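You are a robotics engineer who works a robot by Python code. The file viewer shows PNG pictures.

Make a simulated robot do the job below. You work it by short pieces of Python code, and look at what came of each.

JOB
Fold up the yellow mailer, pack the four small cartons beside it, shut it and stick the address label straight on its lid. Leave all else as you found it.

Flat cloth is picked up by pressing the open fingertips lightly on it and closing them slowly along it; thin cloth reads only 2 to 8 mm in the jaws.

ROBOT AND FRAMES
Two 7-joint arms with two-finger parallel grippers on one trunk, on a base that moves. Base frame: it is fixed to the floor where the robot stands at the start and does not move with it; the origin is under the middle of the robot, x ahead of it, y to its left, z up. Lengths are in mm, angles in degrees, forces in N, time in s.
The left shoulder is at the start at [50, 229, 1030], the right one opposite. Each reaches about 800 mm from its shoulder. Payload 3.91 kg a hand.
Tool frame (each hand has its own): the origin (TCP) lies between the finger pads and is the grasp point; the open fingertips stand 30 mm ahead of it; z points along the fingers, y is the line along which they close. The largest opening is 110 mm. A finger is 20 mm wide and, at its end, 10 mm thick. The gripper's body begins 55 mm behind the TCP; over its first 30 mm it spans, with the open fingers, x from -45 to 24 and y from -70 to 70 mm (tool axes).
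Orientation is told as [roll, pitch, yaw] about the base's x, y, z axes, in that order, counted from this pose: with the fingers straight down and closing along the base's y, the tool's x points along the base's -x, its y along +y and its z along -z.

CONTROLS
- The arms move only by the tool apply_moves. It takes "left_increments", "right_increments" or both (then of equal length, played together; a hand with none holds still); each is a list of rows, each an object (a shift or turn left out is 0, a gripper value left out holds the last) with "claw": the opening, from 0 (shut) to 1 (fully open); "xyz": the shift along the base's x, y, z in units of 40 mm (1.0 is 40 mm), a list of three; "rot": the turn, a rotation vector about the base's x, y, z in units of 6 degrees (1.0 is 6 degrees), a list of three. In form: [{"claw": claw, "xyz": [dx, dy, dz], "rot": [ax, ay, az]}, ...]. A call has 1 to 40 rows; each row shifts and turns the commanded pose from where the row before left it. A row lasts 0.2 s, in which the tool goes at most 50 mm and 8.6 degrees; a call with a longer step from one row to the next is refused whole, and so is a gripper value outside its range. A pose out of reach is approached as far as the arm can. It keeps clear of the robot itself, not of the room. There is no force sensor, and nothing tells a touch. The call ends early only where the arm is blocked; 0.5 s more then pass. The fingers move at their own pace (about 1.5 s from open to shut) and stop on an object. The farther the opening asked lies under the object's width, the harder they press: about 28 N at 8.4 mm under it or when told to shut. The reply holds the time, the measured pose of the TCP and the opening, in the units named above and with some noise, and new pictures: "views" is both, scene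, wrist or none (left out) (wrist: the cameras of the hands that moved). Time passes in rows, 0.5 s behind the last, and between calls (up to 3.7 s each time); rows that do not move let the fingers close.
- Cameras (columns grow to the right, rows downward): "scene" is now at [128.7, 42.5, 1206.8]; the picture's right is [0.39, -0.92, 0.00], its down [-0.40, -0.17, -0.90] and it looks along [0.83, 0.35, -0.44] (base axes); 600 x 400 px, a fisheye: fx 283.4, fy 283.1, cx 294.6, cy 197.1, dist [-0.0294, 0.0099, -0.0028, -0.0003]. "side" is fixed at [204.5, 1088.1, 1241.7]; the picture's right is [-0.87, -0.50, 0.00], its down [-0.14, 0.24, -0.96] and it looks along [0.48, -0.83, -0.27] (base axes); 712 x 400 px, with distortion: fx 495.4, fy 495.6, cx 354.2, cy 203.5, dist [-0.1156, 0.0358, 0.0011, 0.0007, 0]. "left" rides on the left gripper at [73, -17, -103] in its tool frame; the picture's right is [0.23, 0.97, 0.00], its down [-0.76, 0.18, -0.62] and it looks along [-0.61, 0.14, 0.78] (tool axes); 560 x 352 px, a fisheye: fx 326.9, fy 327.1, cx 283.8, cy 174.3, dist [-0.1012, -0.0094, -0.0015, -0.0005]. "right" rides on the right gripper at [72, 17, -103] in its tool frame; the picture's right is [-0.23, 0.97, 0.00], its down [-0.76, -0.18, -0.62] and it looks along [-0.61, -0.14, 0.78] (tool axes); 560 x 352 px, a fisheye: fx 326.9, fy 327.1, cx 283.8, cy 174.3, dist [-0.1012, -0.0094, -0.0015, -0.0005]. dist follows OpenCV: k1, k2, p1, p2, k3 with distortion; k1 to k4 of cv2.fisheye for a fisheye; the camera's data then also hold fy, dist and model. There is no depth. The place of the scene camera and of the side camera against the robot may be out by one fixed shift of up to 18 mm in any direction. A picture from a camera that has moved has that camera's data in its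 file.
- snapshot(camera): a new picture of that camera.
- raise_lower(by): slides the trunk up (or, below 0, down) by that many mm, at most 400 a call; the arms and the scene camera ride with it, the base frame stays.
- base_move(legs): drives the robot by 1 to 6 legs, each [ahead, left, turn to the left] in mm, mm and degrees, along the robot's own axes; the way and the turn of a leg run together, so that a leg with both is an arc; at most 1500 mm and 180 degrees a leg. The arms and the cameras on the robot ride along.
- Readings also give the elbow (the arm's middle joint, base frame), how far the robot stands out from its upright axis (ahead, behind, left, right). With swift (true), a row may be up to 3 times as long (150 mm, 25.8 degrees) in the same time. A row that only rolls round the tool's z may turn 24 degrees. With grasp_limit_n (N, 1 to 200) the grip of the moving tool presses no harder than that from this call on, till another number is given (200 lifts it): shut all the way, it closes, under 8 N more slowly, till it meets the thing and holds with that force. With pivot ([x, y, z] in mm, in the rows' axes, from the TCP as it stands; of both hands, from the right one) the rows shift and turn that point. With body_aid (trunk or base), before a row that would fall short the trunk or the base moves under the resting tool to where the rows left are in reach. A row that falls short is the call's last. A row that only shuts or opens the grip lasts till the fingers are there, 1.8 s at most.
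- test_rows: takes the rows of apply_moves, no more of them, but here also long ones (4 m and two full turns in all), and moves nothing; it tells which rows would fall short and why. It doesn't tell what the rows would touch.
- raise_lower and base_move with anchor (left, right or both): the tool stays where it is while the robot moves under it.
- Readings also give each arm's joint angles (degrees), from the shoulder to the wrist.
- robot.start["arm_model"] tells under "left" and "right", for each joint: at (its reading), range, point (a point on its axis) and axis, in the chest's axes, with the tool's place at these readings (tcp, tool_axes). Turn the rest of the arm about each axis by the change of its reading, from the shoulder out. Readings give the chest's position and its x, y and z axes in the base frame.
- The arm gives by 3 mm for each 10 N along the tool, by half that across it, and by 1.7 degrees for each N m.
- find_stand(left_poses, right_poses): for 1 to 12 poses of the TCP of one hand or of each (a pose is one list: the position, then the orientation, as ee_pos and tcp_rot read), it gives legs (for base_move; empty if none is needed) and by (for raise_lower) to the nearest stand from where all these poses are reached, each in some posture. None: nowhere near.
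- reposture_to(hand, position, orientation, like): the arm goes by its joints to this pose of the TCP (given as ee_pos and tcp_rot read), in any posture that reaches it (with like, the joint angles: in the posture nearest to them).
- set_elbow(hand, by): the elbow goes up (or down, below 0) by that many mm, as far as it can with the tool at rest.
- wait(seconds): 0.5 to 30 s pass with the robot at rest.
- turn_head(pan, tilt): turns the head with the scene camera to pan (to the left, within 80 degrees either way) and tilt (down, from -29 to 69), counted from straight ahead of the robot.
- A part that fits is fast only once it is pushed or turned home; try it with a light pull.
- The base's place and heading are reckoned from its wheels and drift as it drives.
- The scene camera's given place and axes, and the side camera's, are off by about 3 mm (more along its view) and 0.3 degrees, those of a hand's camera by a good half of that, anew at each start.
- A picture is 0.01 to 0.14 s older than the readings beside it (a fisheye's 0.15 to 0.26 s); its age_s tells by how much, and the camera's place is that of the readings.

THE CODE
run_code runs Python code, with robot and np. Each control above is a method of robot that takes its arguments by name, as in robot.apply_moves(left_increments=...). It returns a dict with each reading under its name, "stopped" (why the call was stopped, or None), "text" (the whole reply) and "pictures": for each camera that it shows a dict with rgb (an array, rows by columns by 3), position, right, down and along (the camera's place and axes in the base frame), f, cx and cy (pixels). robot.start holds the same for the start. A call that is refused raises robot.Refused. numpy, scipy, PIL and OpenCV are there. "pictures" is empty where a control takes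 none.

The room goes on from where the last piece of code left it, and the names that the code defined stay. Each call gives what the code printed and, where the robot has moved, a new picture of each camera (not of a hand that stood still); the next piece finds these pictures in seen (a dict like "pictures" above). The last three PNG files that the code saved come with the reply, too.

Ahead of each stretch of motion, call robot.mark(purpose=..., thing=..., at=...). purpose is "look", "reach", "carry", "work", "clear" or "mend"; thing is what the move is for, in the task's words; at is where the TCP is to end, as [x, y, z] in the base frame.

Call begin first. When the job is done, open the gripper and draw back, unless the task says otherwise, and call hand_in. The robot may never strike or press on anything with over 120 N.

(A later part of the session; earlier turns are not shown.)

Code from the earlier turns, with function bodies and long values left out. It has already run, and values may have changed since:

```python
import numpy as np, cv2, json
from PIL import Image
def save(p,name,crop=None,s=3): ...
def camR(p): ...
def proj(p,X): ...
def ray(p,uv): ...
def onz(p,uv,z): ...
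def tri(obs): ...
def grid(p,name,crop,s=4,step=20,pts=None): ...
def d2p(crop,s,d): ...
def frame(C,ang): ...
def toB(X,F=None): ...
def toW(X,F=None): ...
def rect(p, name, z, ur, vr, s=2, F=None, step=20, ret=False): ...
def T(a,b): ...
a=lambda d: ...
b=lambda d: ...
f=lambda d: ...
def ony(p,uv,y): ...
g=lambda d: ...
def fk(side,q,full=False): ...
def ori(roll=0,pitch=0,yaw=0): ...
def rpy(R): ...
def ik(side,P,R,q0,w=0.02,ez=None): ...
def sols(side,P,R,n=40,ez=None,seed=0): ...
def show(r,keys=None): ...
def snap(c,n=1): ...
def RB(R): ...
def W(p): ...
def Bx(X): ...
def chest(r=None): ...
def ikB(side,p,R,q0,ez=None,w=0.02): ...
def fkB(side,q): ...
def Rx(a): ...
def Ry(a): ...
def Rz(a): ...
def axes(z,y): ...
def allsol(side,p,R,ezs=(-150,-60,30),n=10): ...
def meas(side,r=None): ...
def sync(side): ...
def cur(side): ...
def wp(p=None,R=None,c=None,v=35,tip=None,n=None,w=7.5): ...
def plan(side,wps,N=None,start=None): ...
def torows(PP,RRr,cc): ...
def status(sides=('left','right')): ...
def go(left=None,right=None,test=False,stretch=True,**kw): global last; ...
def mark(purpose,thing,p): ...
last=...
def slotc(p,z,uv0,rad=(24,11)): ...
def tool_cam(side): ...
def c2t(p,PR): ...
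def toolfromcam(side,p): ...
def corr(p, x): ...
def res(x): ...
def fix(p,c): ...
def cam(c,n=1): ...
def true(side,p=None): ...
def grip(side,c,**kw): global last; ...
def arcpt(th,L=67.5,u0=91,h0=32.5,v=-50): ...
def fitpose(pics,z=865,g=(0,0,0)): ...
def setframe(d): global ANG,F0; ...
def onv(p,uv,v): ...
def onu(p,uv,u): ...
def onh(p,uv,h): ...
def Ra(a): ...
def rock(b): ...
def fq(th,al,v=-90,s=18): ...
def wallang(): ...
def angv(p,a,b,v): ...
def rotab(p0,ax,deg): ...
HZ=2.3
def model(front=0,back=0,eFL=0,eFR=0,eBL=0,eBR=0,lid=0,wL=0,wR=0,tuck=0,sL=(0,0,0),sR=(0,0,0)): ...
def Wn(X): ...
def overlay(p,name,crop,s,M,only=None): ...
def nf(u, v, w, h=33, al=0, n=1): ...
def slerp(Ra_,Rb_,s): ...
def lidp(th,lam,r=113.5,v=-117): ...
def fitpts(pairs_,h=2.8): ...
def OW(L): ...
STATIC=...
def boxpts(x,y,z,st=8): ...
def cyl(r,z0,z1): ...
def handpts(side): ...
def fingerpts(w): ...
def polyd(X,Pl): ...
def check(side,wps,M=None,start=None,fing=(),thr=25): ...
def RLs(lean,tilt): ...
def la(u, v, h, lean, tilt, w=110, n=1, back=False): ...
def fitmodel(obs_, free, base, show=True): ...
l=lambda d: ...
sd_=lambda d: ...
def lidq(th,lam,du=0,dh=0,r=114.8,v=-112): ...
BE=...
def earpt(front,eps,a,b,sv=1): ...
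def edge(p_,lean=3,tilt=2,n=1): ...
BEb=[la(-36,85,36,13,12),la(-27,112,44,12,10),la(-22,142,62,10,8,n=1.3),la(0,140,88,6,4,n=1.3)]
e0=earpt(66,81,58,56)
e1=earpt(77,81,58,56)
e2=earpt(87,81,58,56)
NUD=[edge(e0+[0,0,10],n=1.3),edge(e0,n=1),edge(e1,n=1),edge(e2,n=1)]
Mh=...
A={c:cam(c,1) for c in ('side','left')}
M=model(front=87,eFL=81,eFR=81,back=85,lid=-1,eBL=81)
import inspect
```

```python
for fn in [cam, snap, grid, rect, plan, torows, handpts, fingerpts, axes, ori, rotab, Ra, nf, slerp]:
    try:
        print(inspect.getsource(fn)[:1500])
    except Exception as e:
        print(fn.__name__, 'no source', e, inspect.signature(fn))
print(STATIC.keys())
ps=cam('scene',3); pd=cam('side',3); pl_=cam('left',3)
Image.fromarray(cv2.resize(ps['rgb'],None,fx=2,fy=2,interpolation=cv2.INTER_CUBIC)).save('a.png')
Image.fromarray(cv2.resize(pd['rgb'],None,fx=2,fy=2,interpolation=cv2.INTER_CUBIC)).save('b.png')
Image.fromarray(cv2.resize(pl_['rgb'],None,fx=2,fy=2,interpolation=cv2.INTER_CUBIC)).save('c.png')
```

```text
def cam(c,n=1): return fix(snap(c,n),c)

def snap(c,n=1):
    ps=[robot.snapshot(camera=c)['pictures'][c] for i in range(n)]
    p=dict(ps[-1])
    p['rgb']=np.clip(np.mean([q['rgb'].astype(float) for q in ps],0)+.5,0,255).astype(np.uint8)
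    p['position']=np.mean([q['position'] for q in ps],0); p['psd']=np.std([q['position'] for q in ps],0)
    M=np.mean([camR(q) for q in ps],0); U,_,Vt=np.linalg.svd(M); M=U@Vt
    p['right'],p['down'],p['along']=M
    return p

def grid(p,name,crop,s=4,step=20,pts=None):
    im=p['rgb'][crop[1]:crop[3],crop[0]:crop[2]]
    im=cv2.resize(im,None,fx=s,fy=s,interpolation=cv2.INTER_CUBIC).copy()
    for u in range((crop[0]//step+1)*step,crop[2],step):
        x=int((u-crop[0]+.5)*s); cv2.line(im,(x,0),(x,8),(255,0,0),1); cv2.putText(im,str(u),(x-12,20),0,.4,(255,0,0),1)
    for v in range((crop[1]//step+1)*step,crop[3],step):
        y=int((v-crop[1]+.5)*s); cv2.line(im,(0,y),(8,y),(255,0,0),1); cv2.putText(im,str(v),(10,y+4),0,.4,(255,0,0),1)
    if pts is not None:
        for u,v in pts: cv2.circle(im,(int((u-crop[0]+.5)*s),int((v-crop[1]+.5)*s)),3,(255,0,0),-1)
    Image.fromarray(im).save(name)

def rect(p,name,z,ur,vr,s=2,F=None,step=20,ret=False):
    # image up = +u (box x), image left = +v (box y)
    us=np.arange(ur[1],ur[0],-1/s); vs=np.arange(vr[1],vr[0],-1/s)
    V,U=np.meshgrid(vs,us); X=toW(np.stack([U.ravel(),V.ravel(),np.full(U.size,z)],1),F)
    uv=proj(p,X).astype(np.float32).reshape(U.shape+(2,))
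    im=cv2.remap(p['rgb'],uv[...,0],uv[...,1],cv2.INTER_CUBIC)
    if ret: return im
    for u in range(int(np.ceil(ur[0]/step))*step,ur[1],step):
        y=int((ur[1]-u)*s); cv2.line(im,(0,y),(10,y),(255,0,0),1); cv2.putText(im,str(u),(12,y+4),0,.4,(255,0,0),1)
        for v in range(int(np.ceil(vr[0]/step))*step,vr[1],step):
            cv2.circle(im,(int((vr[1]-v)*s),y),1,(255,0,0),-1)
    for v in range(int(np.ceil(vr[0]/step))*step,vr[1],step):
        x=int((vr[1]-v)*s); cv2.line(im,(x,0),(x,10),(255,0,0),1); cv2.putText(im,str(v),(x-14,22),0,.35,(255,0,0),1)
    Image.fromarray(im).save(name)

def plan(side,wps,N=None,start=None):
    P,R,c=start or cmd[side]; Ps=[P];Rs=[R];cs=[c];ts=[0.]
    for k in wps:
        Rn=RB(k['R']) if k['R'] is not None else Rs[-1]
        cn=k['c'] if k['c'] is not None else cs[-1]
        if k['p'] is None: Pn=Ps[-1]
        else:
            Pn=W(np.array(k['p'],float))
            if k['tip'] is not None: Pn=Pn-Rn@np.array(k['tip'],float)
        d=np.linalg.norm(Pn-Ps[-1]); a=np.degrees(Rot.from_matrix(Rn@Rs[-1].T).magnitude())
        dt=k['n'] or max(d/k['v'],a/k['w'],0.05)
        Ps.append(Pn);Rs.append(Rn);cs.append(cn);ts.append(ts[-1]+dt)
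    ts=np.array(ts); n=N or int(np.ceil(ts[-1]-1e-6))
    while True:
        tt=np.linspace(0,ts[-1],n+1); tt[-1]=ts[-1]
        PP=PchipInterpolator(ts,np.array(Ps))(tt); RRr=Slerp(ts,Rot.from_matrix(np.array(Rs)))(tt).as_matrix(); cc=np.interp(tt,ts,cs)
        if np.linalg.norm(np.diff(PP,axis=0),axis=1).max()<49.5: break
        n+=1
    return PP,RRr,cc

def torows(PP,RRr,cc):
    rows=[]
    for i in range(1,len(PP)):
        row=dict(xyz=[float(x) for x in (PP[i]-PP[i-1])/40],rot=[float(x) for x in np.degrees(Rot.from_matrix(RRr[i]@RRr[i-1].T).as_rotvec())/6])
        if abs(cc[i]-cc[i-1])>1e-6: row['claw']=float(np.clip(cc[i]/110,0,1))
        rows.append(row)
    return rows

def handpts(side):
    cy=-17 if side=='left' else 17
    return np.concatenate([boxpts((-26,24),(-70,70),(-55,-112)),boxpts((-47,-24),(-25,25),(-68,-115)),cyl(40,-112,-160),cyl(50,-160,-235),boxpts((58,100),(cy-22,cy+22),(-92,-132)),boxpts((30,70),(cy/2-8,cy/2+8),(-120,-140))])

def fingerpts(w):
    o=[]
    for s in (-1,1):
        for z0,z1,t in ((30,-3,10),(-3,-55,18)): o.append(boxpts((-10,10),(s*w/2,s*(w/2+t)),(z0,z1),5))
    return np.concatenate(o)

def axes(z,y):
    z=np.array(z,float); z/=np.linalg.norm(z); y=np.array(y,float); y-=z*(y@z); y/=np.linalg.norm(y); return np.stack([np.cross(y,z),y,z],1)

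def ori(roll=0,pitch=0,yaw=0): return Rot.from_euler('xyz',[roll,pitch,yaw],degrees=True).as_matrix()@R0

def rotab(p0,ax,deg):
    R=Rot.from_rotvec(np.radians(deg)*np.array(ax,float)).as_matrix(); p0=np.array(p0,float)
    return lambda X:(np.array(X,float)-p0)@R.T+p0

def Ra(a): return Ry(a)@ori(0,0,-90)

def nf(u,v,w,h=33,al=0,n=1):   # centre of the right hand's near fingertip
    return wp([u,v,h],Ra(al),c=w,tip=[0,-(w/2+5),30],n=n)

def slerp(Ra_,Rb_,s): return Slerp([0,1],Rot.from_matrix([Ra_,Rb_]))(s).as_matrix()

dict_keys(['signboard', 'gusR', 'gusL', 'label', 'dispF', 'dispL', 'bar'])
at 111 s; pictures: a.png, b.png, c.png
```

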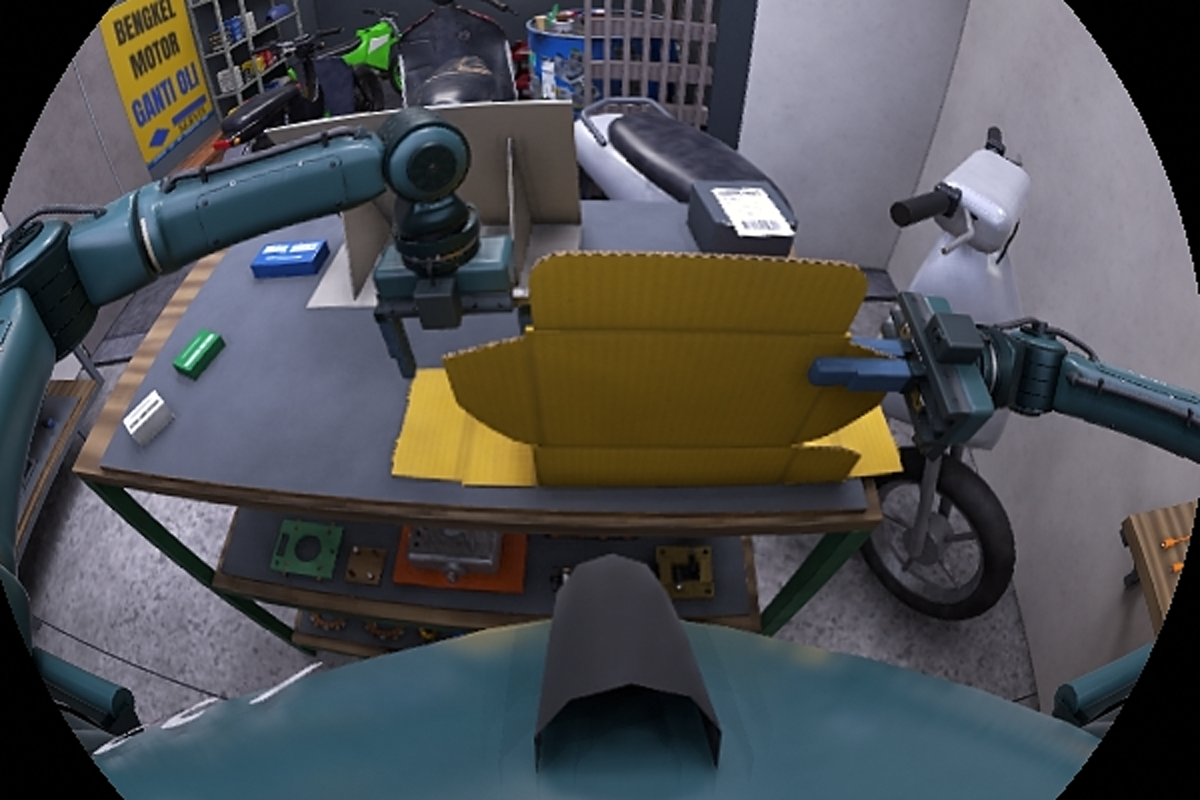

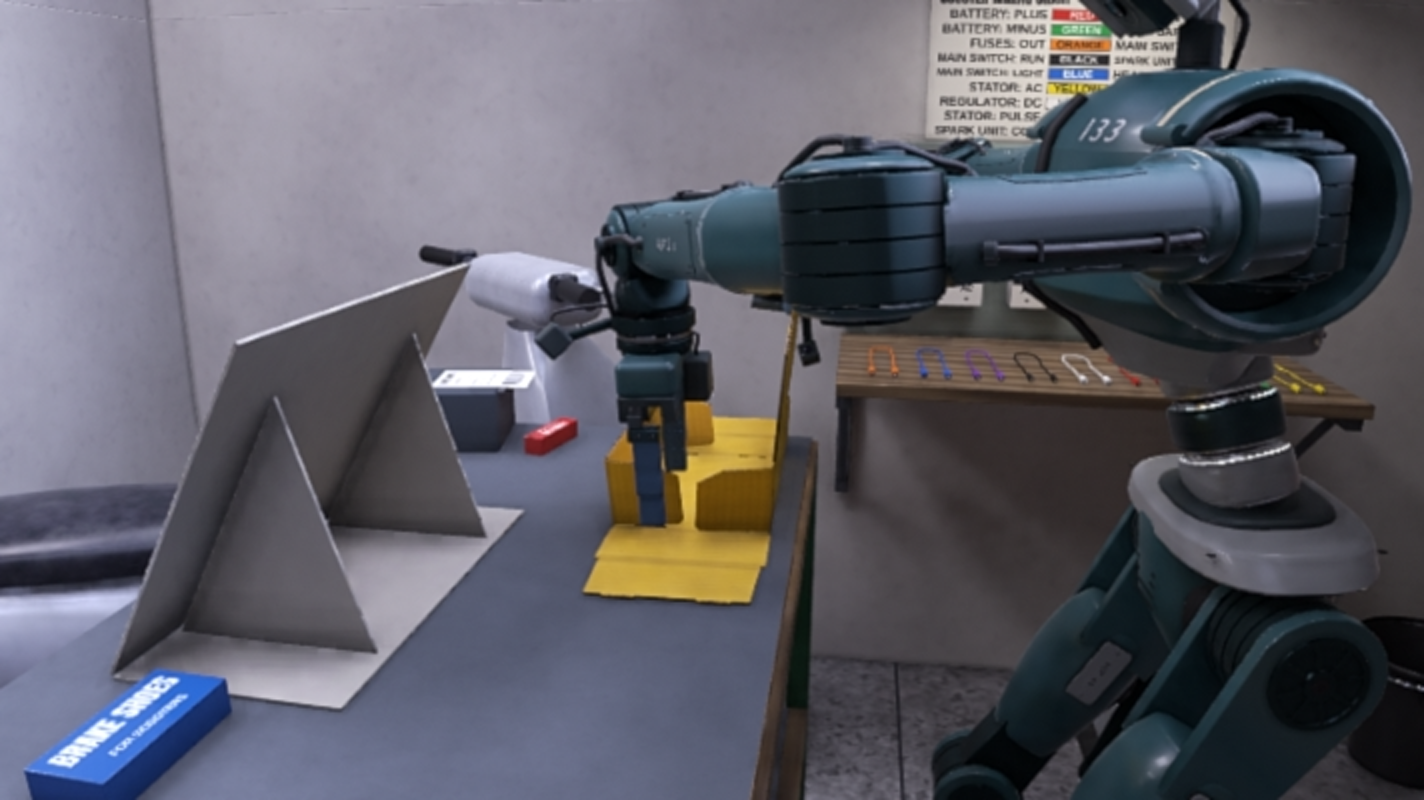

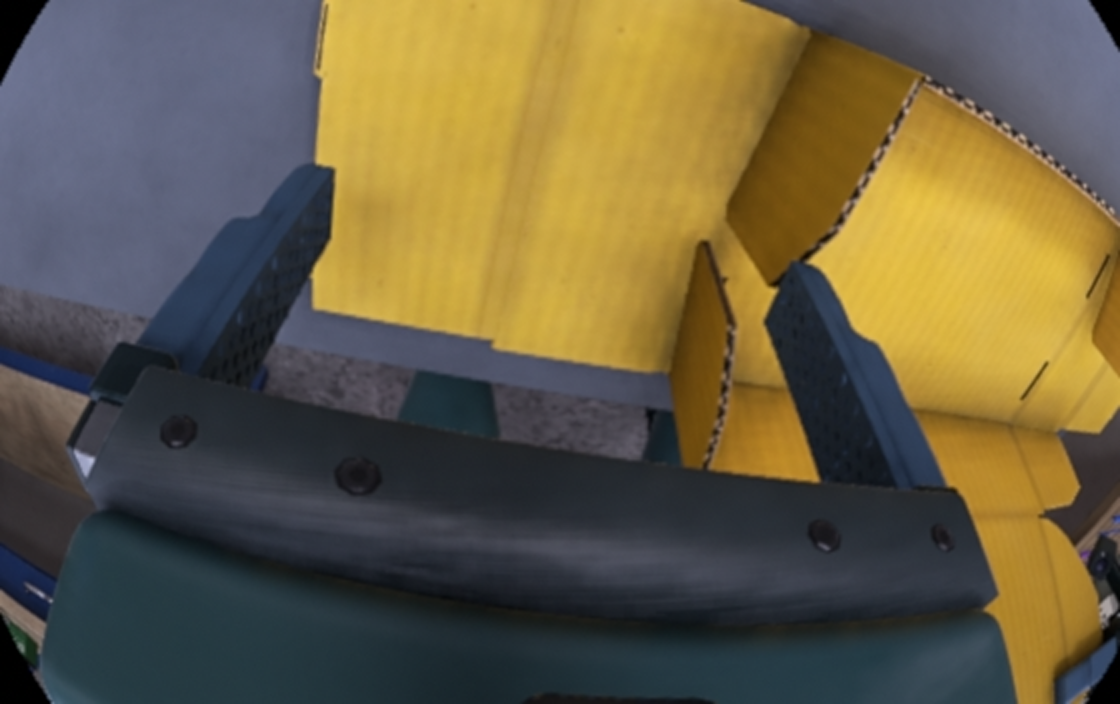

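```python
pR,RR=cur('right'); print(pR,np.round(RR,3))
pfree=pR+np.array([-1.5,1.0,4.0])
def rolled(deg,p=pfree,R=RR):
    return rotab([0,-203,1],[1,0,0],deg)(p), Rx(deg)@R
LA=[wp([10,184,108],RLs(3,3),c=104,n=1.5),wp([-5,240,112],RLs(7,12),c=62,n=3),wp([-24,292,75],RLs(11,22),c=20,n=3),la(-37,270,16,12,25,3,3,True)]
RA=[wp(pR,RR,n=2),wp(*rolled(0),n=2),wp(*rolled(2.5),n=3),wp(*rolled(5.5),n=3.5)]
M=model(front=78,back=85,eFL=81,eFR=81,eBL=80,lid=-1)
e=check('left',LA,M,fing=list(M),thr=45)
check('right',RA,{},thr=80)
go(left=LA,right=RA,test=True)
# later path, for reach only
LB=[la(-37,246,14,12,25,3,2,True),la(-37,242,39,12,10,3,4,True),la(-37,222,52,12,-15,3,4,True),la(-37,192,84,12,-10,3,3,True),la(-37,137,106,12,0,30,3,True),la(-37,82,104,12,5,60,3,True),la(-37,62,74,12,8,50,3),la(-37,72,42,12,4,38,3),la(-37,88,29,12,0,22,3),la(-37,103,24,12,0,7,3)]
M2={k:v for k,v in model(front=78,back=89,eFL=81,eFR=81,eBL=80,lid=0).items() if k not in('oL','iL')}
check('left',LB,M2,start=e,fing=list(M2),thr=45)
pl=go(left=LA+LB,test=True)
print(last['text'])
```

```text
[ -89.2 -113.5  179.7] [[ 0.1 -1.   0. ]
 [-0.   0.   1. ]
 [-1.  -0.1 -0. ]]
left 11 rows {'f:eFL': (1.3, 0), 'f:eBL': (10.1, 0), 'f:iL': (17.8, 11), 'hmin': (52.7, 11), 'f:hmin': (4.4, 11)}
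right 11 rows {'hmin': (75.9, 11), 'f:hmin': (167.9, 2)}
11 rows; every row is in reach
left 31 rows {'f:base': (19.6, 31), 'f:back': (26.8, 23), 'eFL': (39.2, 31), 'f:eFL': (33.7, 31), 'eBL': (43.1, 31), 'f:eBL': (0.0, 24), 'lid': (13.0, 23), 'f:lid': (28.0, 22), 'wL': (12.3, 22), 'f:wL': (26.8, 21), 'tuck': (17.2, 19), 'hmin': (50.7, 2), 'f:hmin': (2.4, 2)}
42 rows; every row is in reach
t: 110.8
left_ee_pos: [637.1, 410.3, 953.1]
left_tcp_rot: [2.2, -2.8, -157.6]
left_width: 109.9
left_joint angles: [87.9, 31.8, -95.0, 93.0, 91.5, -83.5, -119.3]
left_elbow: [397.9, 590.6, 1173.6]
right_ee_pos: [653.0, 100.5, 1044.7]
right_tcp_rot: [-93.5, -84.2, -154.3]
right_width: 2.7
right_joint angles: [87.5, 74.9, -114.8, 111.4, 8.3, 55.0, 53.0]
right_elbow: [580.8, -304.5, 1174.1]
left joints allow a turn about the tool's z of: [50.0, -290.0]
trunk travel left (down, up): [-404.0, 99.0]
robot x, y, heading: [239.1, 118.2, 22.6]
stands out: [580.0, 295.0, 439.0, 589.0]
chest position: [242.2, 121.5, 1185.7]
chest axes: [[0.9226, 0.3858, 0.0013], [-0.3858, 0.9226, -0.0006], [-0.0014, 0.0001, 1.0]]
head pan, tilt: [0.0, 49.9]
at 111 s; pictures: scene, side
```

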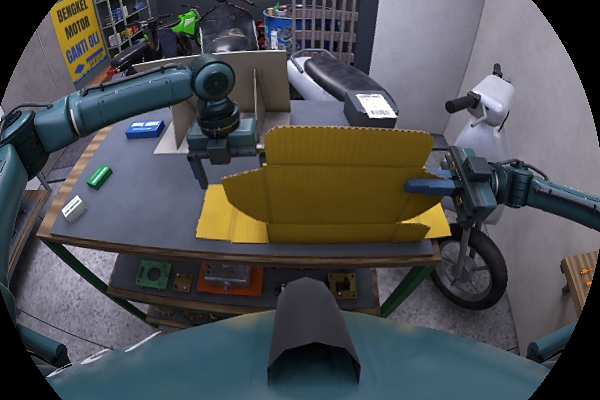

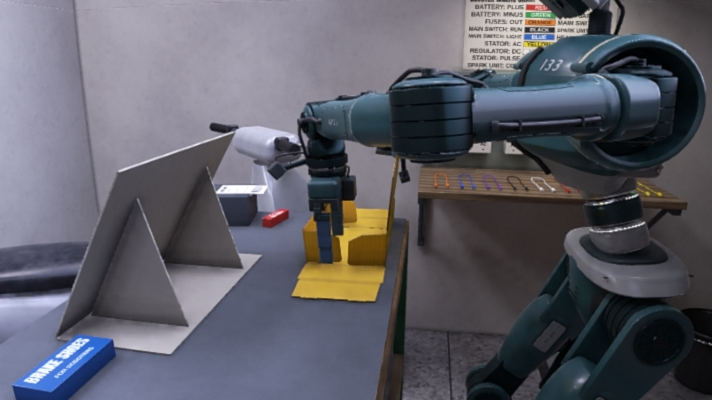

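```python
mark('reach','left side wall of the yellow mailer',Bx(e[0]))
go(left=LA,right=RA)
ps=cam('scene',3); pd=cam('side',3); pl_=cam('left',3)
Mr={k:rotab([0,-203,1],[1,0,0],5.5)(v) for k,v in model(front=78,back=85,eFL=81,eFR=81,eBL=80,lid=-1).items()}
overlay(pd,'a.png',(260,160,440,330),5,Mr,only=['oL','iL','eFL','eBL','base'])
overlay(ps,'b.png',(150,130,470,270),4,Mr,only=['oL','iL','back','lid','iR'])
overlay(pl_,'c.png',(0,0,560,352),2,Mr,only=['oL','iL','eFL','eBL','base'])
```

```text
t 114.7 11 rows
left tcp [-32.5 294.3  36.7] err [-0.1  1.2 -1.1] rot err [-0.1  0.2  0. ] w 2.3 q [  75.   57.  -91.   95.  109.  -72. -146.] elb [-234.  542.  275.]
right tcp [ -93.  -130.   190.1] err [-2.3  0.5 -1.4] rot err [-0.  -0.2 -0.3] w 2.7 q [  85.   77. -114.  110.   12.   60.   50.] elb [-319. -462.  306.]
at 115 s; pictures: scene, right, left, side, a.png, b.png, c.png
```

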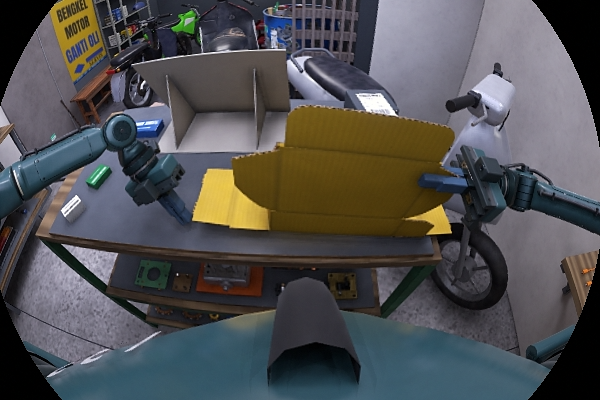

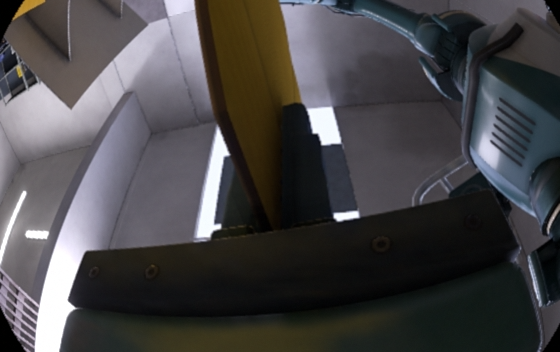

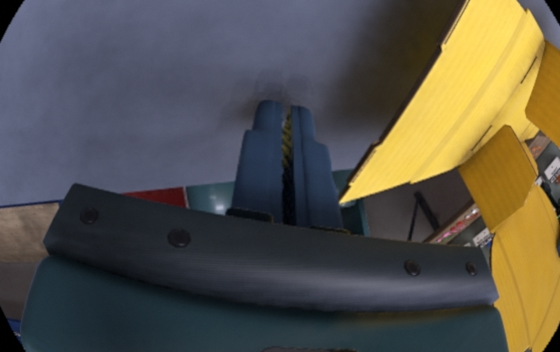

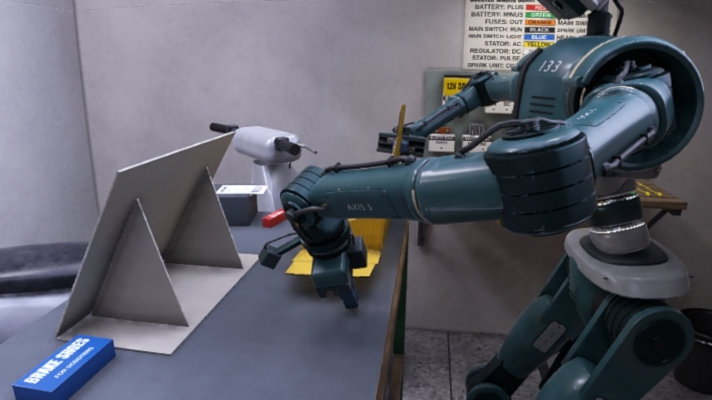

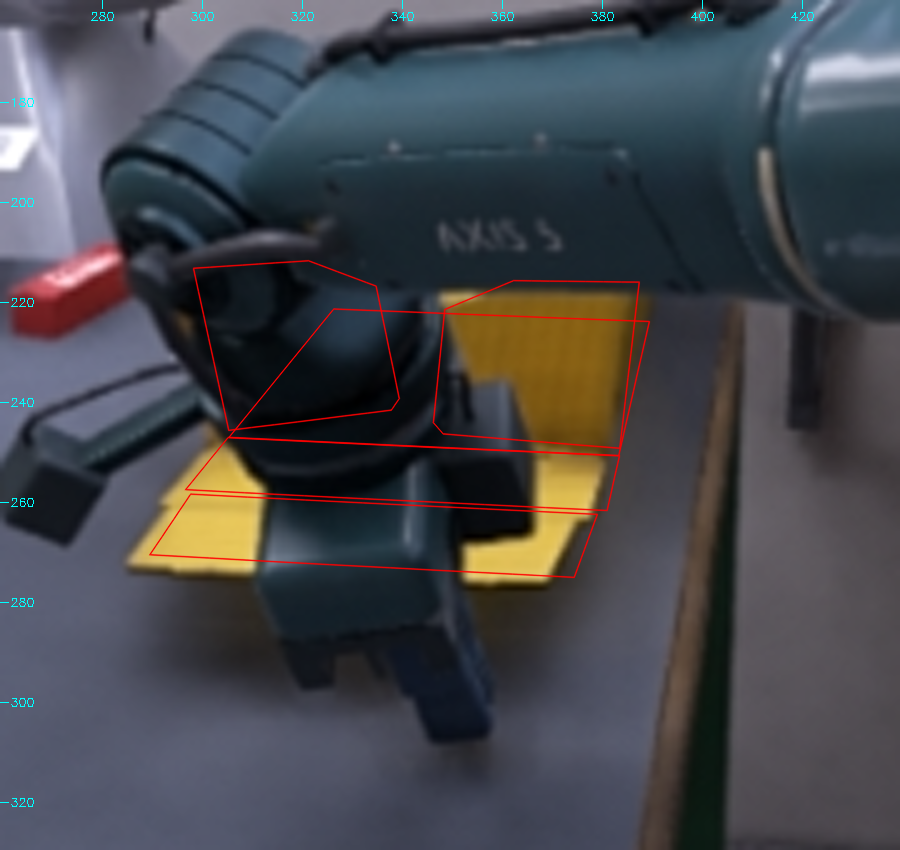

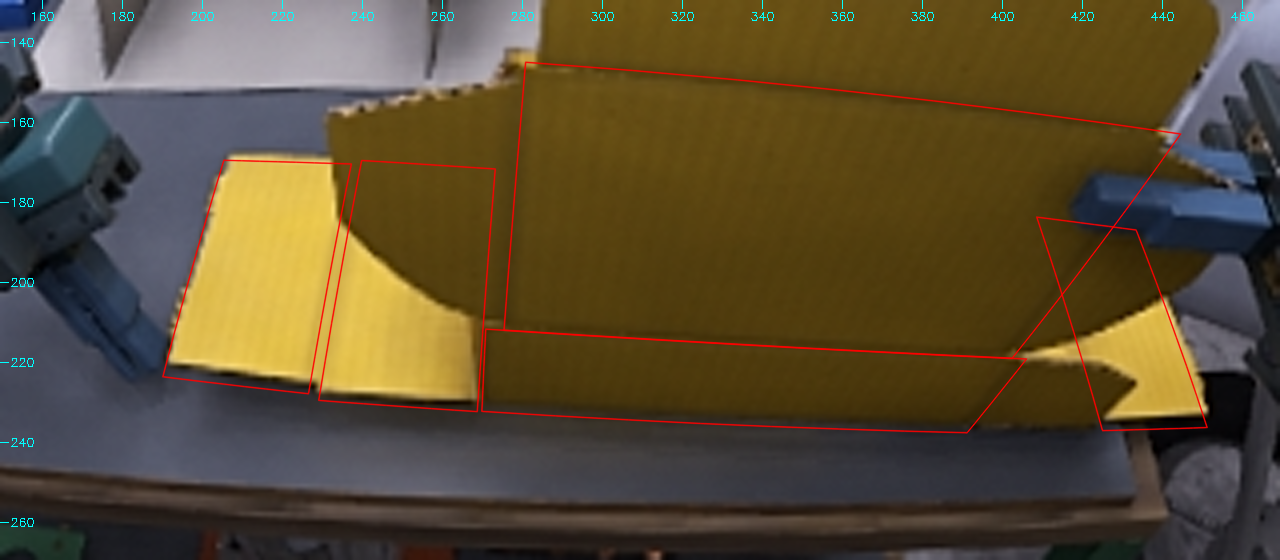

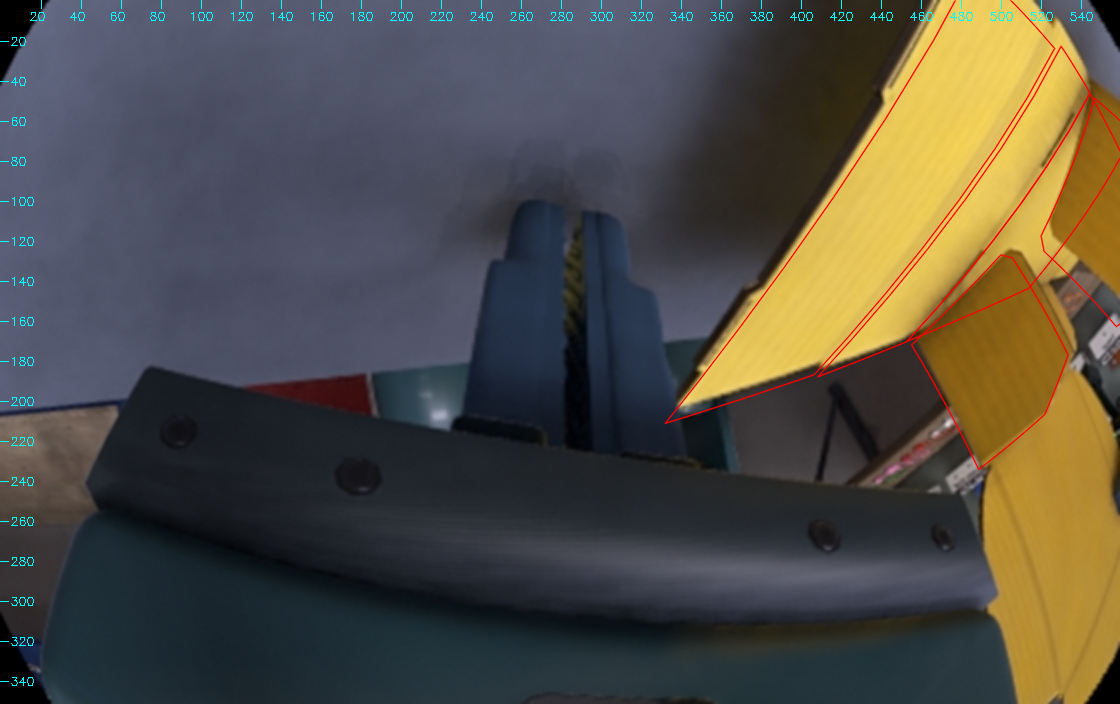

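```python
def T(*obs):
    r=tri(*obs) if 'args' in str(inspect.signature(tri)) or '*' in str(inspect.signature(tri)) else tri(list(obs))
    return r
for obs in [((ps,(191.3,219.8)),(pd,(369,276)),(pl_,(338.5,202))),((ps,(205.3,167.7)),(pd,(285,272.7))),((ps,(268.5,229)),(pl_,(457,166)))]:
    r=T(*obs); print(r if not isinstance(r,tuple) else (Bx(r[0]),r[1:]))
```

```text
(array([-60. , 254.5,  45.3]), ([0.6044148142850179, 1.1399656982044737, 0.8765564313662285],))
(array([ 75.7, 256.9,  43.5]), ([0.7028410504712662, 0.7028410504715076],))
(array([-67.5, 113.1,  33.3]), ([0.024915145333405705, 0.024915145333434686],))
at 115 s; pictures: none, as the robot has not moved
```

```python
UL=-30
LB1=[la(UL-2,254,20,12,25,3,1.5,True),la(UL,247.5,22,12,25,3,1.5,True),la(UL,245,22,12,25,3,2,True),la(UL,242,23,12,25,3,2,True),la(UL,241,30,12,18,3,2,True),la(UL,240,39,12,10,3,2,True)]
p1,R1=lidq(85,84,0,0); print(p1,pfree)
p2,R2=lidq(89.5,89,5,-4.5); p2=p2+[0,-0.5,0]; print(p2)
RB1=[wp(*rolled(5.5),n=2.5),wp(*rolled(2.7),n=2),wp(*rolled(0),n=2),wp(pfree+[3,0,-2.5],slerp(RR,R2,.15),n=1.5),wp(p2,R2,n=3)]
check('right',RB1,{},thr=80)
mark('work','left side wall of the yellow mailer',[UL+5,252,68])
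go(left=LB1,right=RB1)
ps=cam('scene',3); pd=cam('side',3); pl_=cam('left',3)
def shifted(M,du=0,dv=0,dy=0): return {k:v@Rz(dy).T+[du,dv,0] for k,v in M.items()}
Mr=shifted(model(front=78,back=89.5,eFL=81,eFR=81,eBL=80,lid=-0.5,sL=(16,8,8)),6,0,-0.6)
overlay(pd,'a.png',(260,160,440,330),5,Mr,only=['oL','iL','eFL','eBL','base'])
overlay(ps,'b.png',(150,110,470,270),4,Mr,only=['oL','iL','back','lid','iR'])
overlay(pl_,'c.png',(0,0,560,352),2,Mr,only=['oL','iL','eFL','eBL','base'])
```

```text
[ -91.6 -112.   183.7] [ -90.7 -112.5  183.7]
[ -71.3 -112.5  180.1]
right 11 rows {'hmin': (75.9, 2), 'f:hmin': (169.4, 9)}
t 117.3 11 rows
left tcp [-24.2 255.6  65.2] err [ 0.1 -0.9 -0.7] rot err [-0.   0.1  0. ] w 1.9 q [  83.   47.  -93.   97.  100.  -82. -131.] elb [-189.  506.  293.]
right tcp [ -73.  -114.8  183.1] err [-1.7 -2.3  3. ] rot err [ 0.4 -0.  -0.2] w 2.7 q [  87.   72. -114.  108.    9.   56.   59.] elb [-300. -457.  307.]
at 117 s; pictures: scene, right, left, side, a.png, b.png, c.png
```

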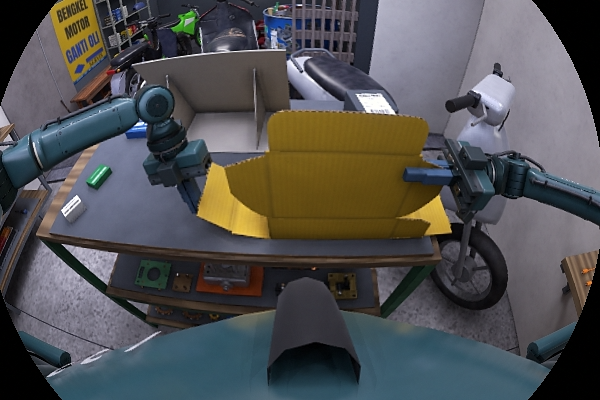

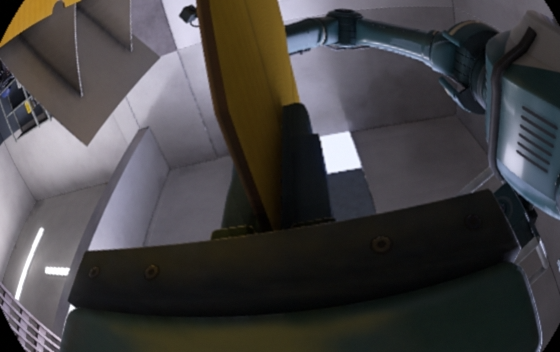

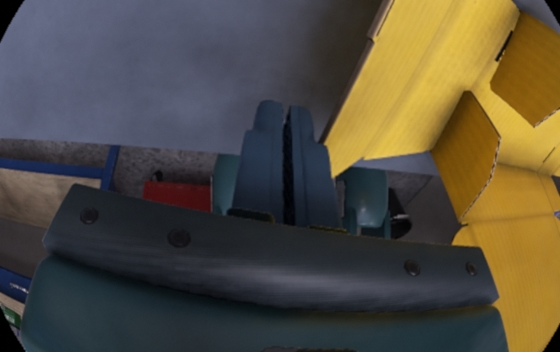

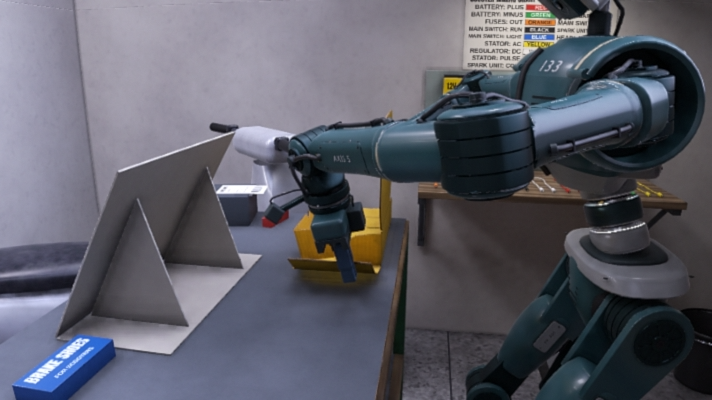

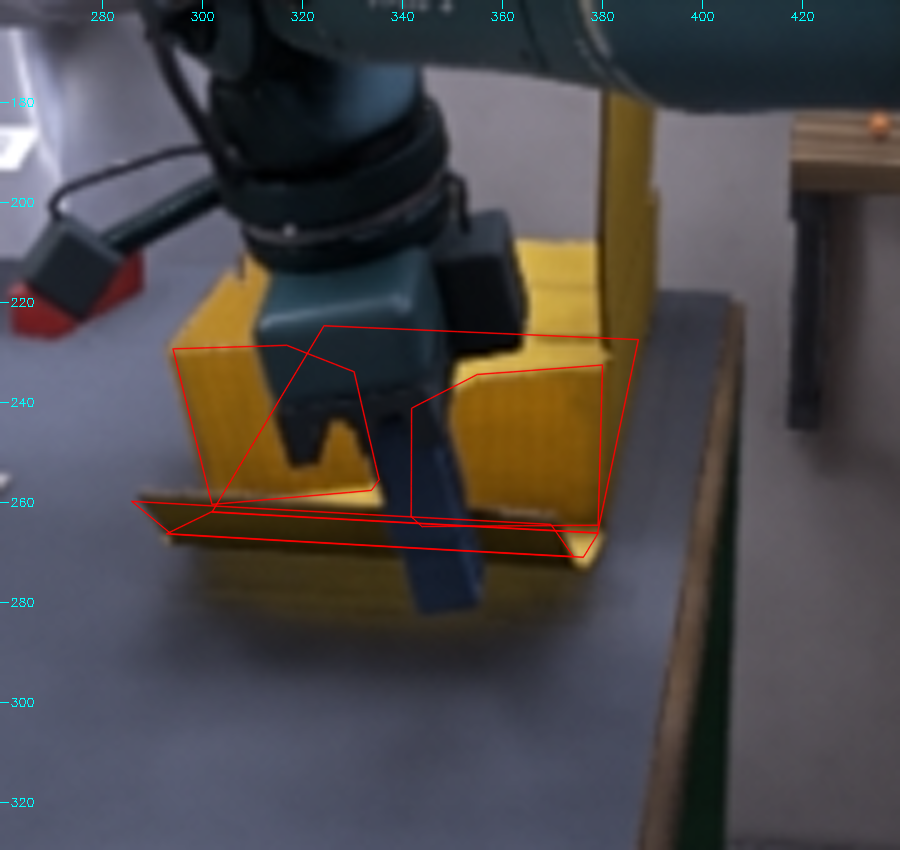

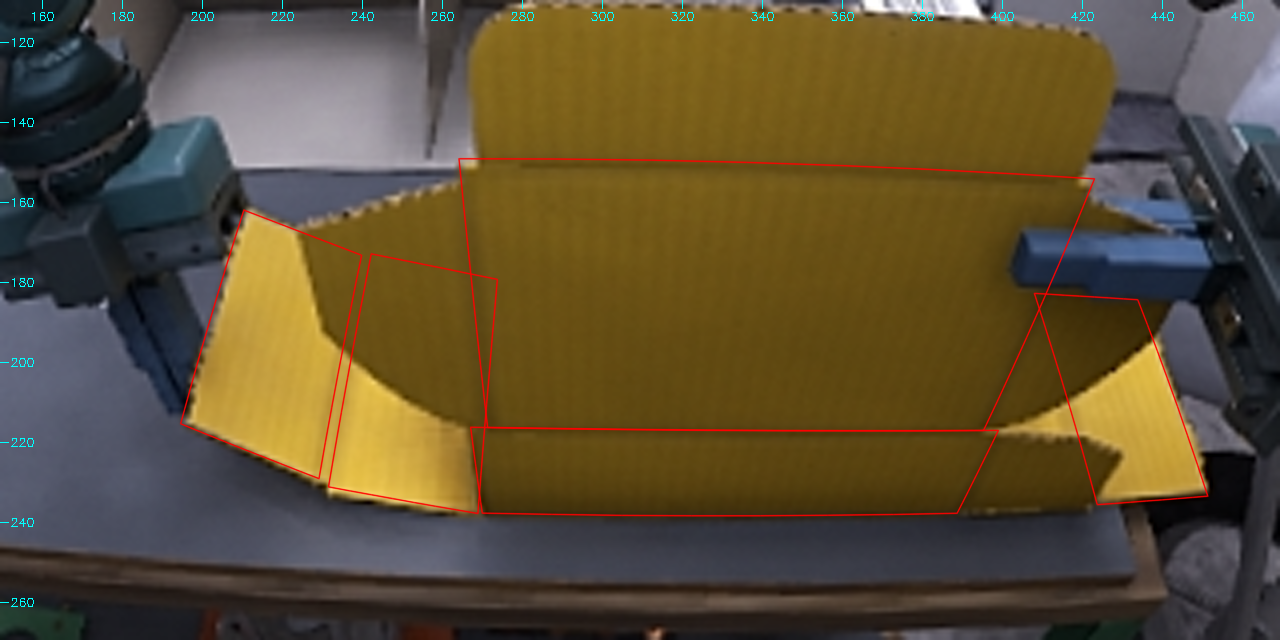

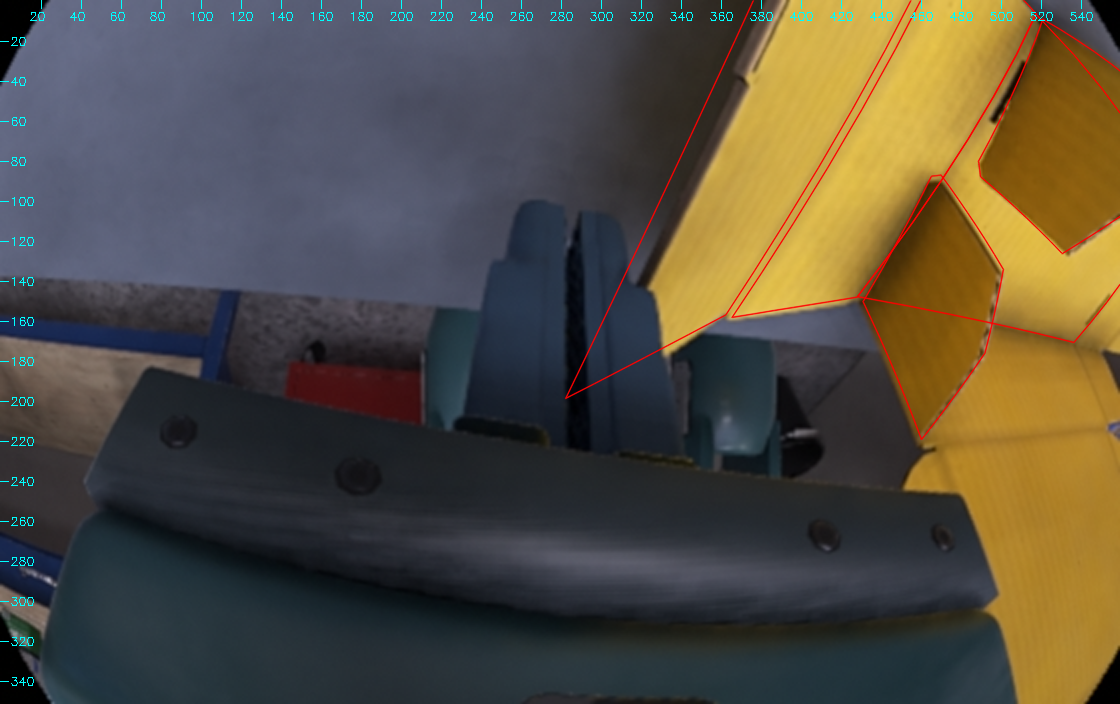

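```python
grid(ps,'a.png',(170,150,290,250),8,10); grid(pd,'b.png',(275,220,395,290),8,10)
grid(pl_,'c.png',(300,0,560,240),4,20)
```

```text
at 117 s; pictures: a.png, b.png, c.png
```

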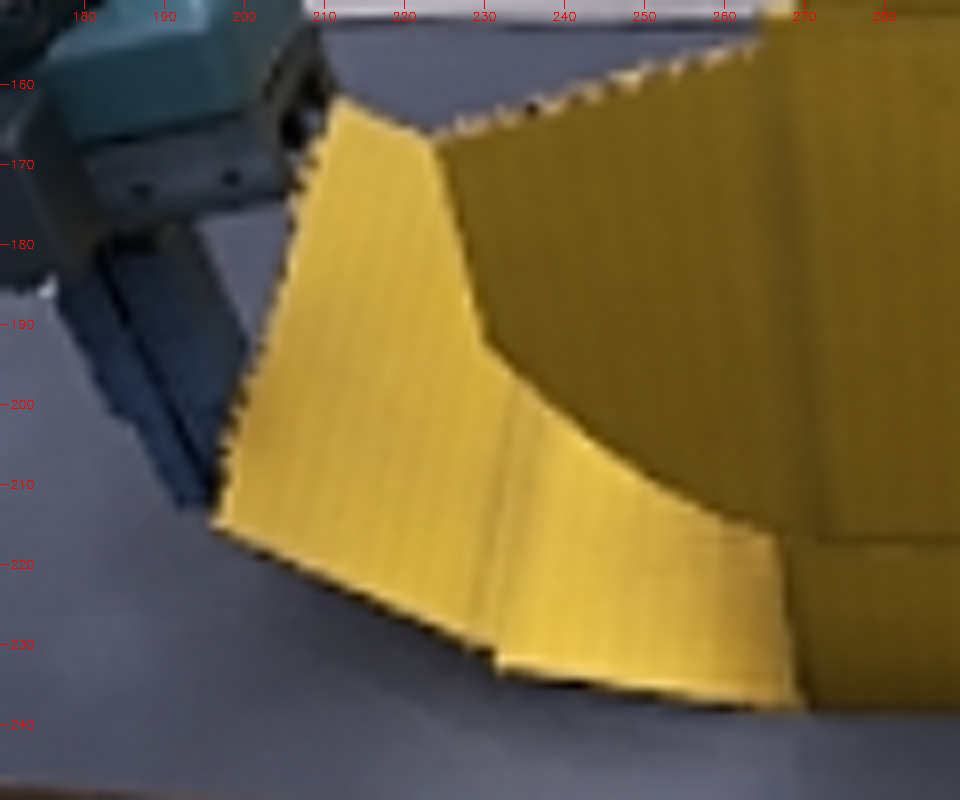

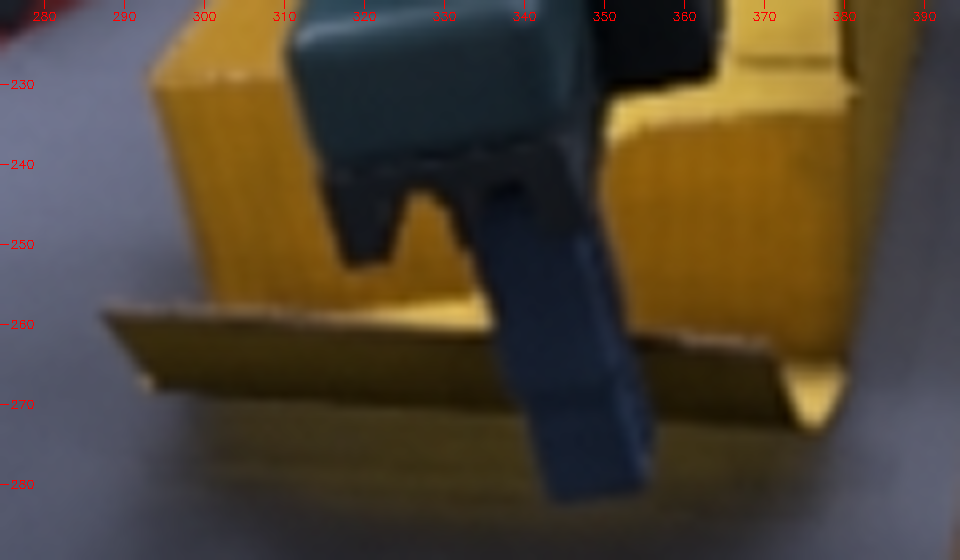

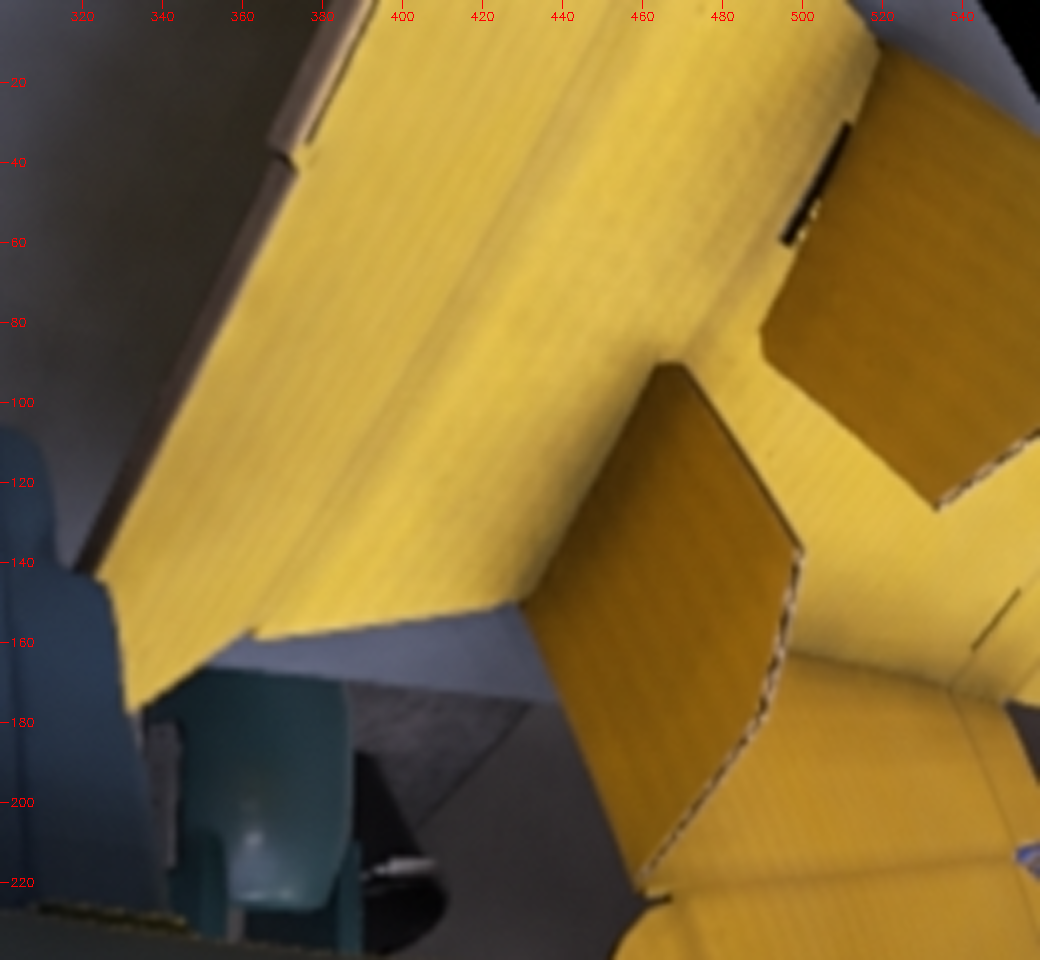

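```python
obs=[(ps,'iL',3,(195.8,214.8)),(ps,'iL',2,(211.7,161.5)),(ps,'oL',3,(231.3,233.3)),(ps,'oL',0,(269.3,238)),(ps,'back',2,(266.5,216.2)),
(pd,'iL',3,(371.8,262.6)),(pd,'iL',2,(287,258.8)),(pd,'oL',3,(377.5,273.5)),(pd,'oL',2,(291.7,267.5)),(pd,'eFL',1,(293.3,229.7)),(pd,'eBL',1,(380.3,233.3)),
(pl_,'oL',3,(362.5,159.5)),(pl_,'oL',0,(430,150)),(pl_,'oL',1,(520,10)),(pl_,'eBL',1,(460,220)),(pl_,'eBL',3,(499.5,137)),(pl_,'eFL',3,(534,126.5)),(pl_,'eBL',4,(470,90)),(pl_,'eFL',4,(491,88.5))]
f=fitmodel(obs,dict(du=6,dv=0,dy=-.6,sL0=15,sL1=18,front=78,back=89,eFL=81,eBL=80),dict(sL=(15,18,0)))
```

```text
{'du': 3.5, 'dv': -1.7, 'dy': -0.8, 'sL0': 13.8, 'sL1': 21.4, 'front': 74.5, 'back': 89.4, 'eFL': 77.2, 'eBL': 79.6} res [ 0.1  0.8  0.1  0.4  0.7 -0.6  0.2  0.7  1.3  1.  -1.1  0.2  0.2 -0.7 -0.4 -1.3  2.2 -0.2 -0.  -0.4  0.8 -1.1  1.6 -2.9 -2.2 -0.3 -2.1 -0.7 -0.5  0.5  0.7
 -0.3 -0.1 -0.6 -0.5 -0.5 -0.5  1.5]
at 117 s; pictures: none, as the robot has not moved
```

```python
setframe([3.5,-1.7,-0.8])
p,R=cur('left'); print('back edge',p+R@[0,11.5,30], 'right',cur('right')[0])
UL=-36
LB2=[la(UL,231.5,53.5,12,0,3,2,True),la(UL,218.7,64.7,12,-7,3,2,True),la(UL,198.5,72.5,12,-8,3,2,True),la(UL,185,80,12,-6,3,1.5,True),la(UL,172.4,88,12,-4,3,1.5,True)]
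M2={k:v for k,v in model(front=75,back=89.5,eFL=78,eFR=81,eBL=80,lid=-1).items() if k not in('oL','iL')}
e=check('left',LB2,M2,fing=list(M2),thr=45)
mark('work','left side wall of the yellow mailer',Bx(e[0]))
go(left=LB2); status(['right'])
ps=cam('scene',3); pd=cam('side',3); pl_=cam('left',3)
Mr=model(front=75,back=89.5,eFL=80,eFR=81,eBL=82,lid=-0.5,sL=(30,32,33))
overlay(pd,'a.png',(260,160,440,330),5,Mr,only=['oL','iL','eFL','eBL','base'])
overlay(ps,'b.png',(170,110,330,270),6,Mr,only=['oL','iL','back','lid','iR'])
overlay(pl_,'c.png',(0,0,560,352),2,Mr,only=['oL','iL','eFL','eBL','base'])
```

```text
back edge [-36.9 241.2  39. ] right [ -73.2 -111.8  180.1]
left 9 rows {'lid': (32.5, 9), 'wL': (15.1, 7), 'f:wL': (36.9, 9), 'tuck': (42.2, 9), 'hmin': (102.0, 0), 'f:hmin': (33.0, 0)}
t 119.6 9 rows
left tcp [-29.8 181.6 117.9] err [-0.2 -0.2 -0.2] rot err [-0.1 -0.2  0. ] w 1.9 q [  90.   29.  -94.   93.   98.  -95. -117.] elb [-140.  426.  325.]
right tcp [ -75.1 -113.2  182.8] err [-1.8 -1.4  2.7] rot err [ 0.4  0.4 -0.2] w 2.7 q [  87.   72. -114.  108.    9.   56.   59.] elb [-297. -455.  313.]
at 120 s; pictures: scene, right, left, side, a.png, b.png, c.png
```

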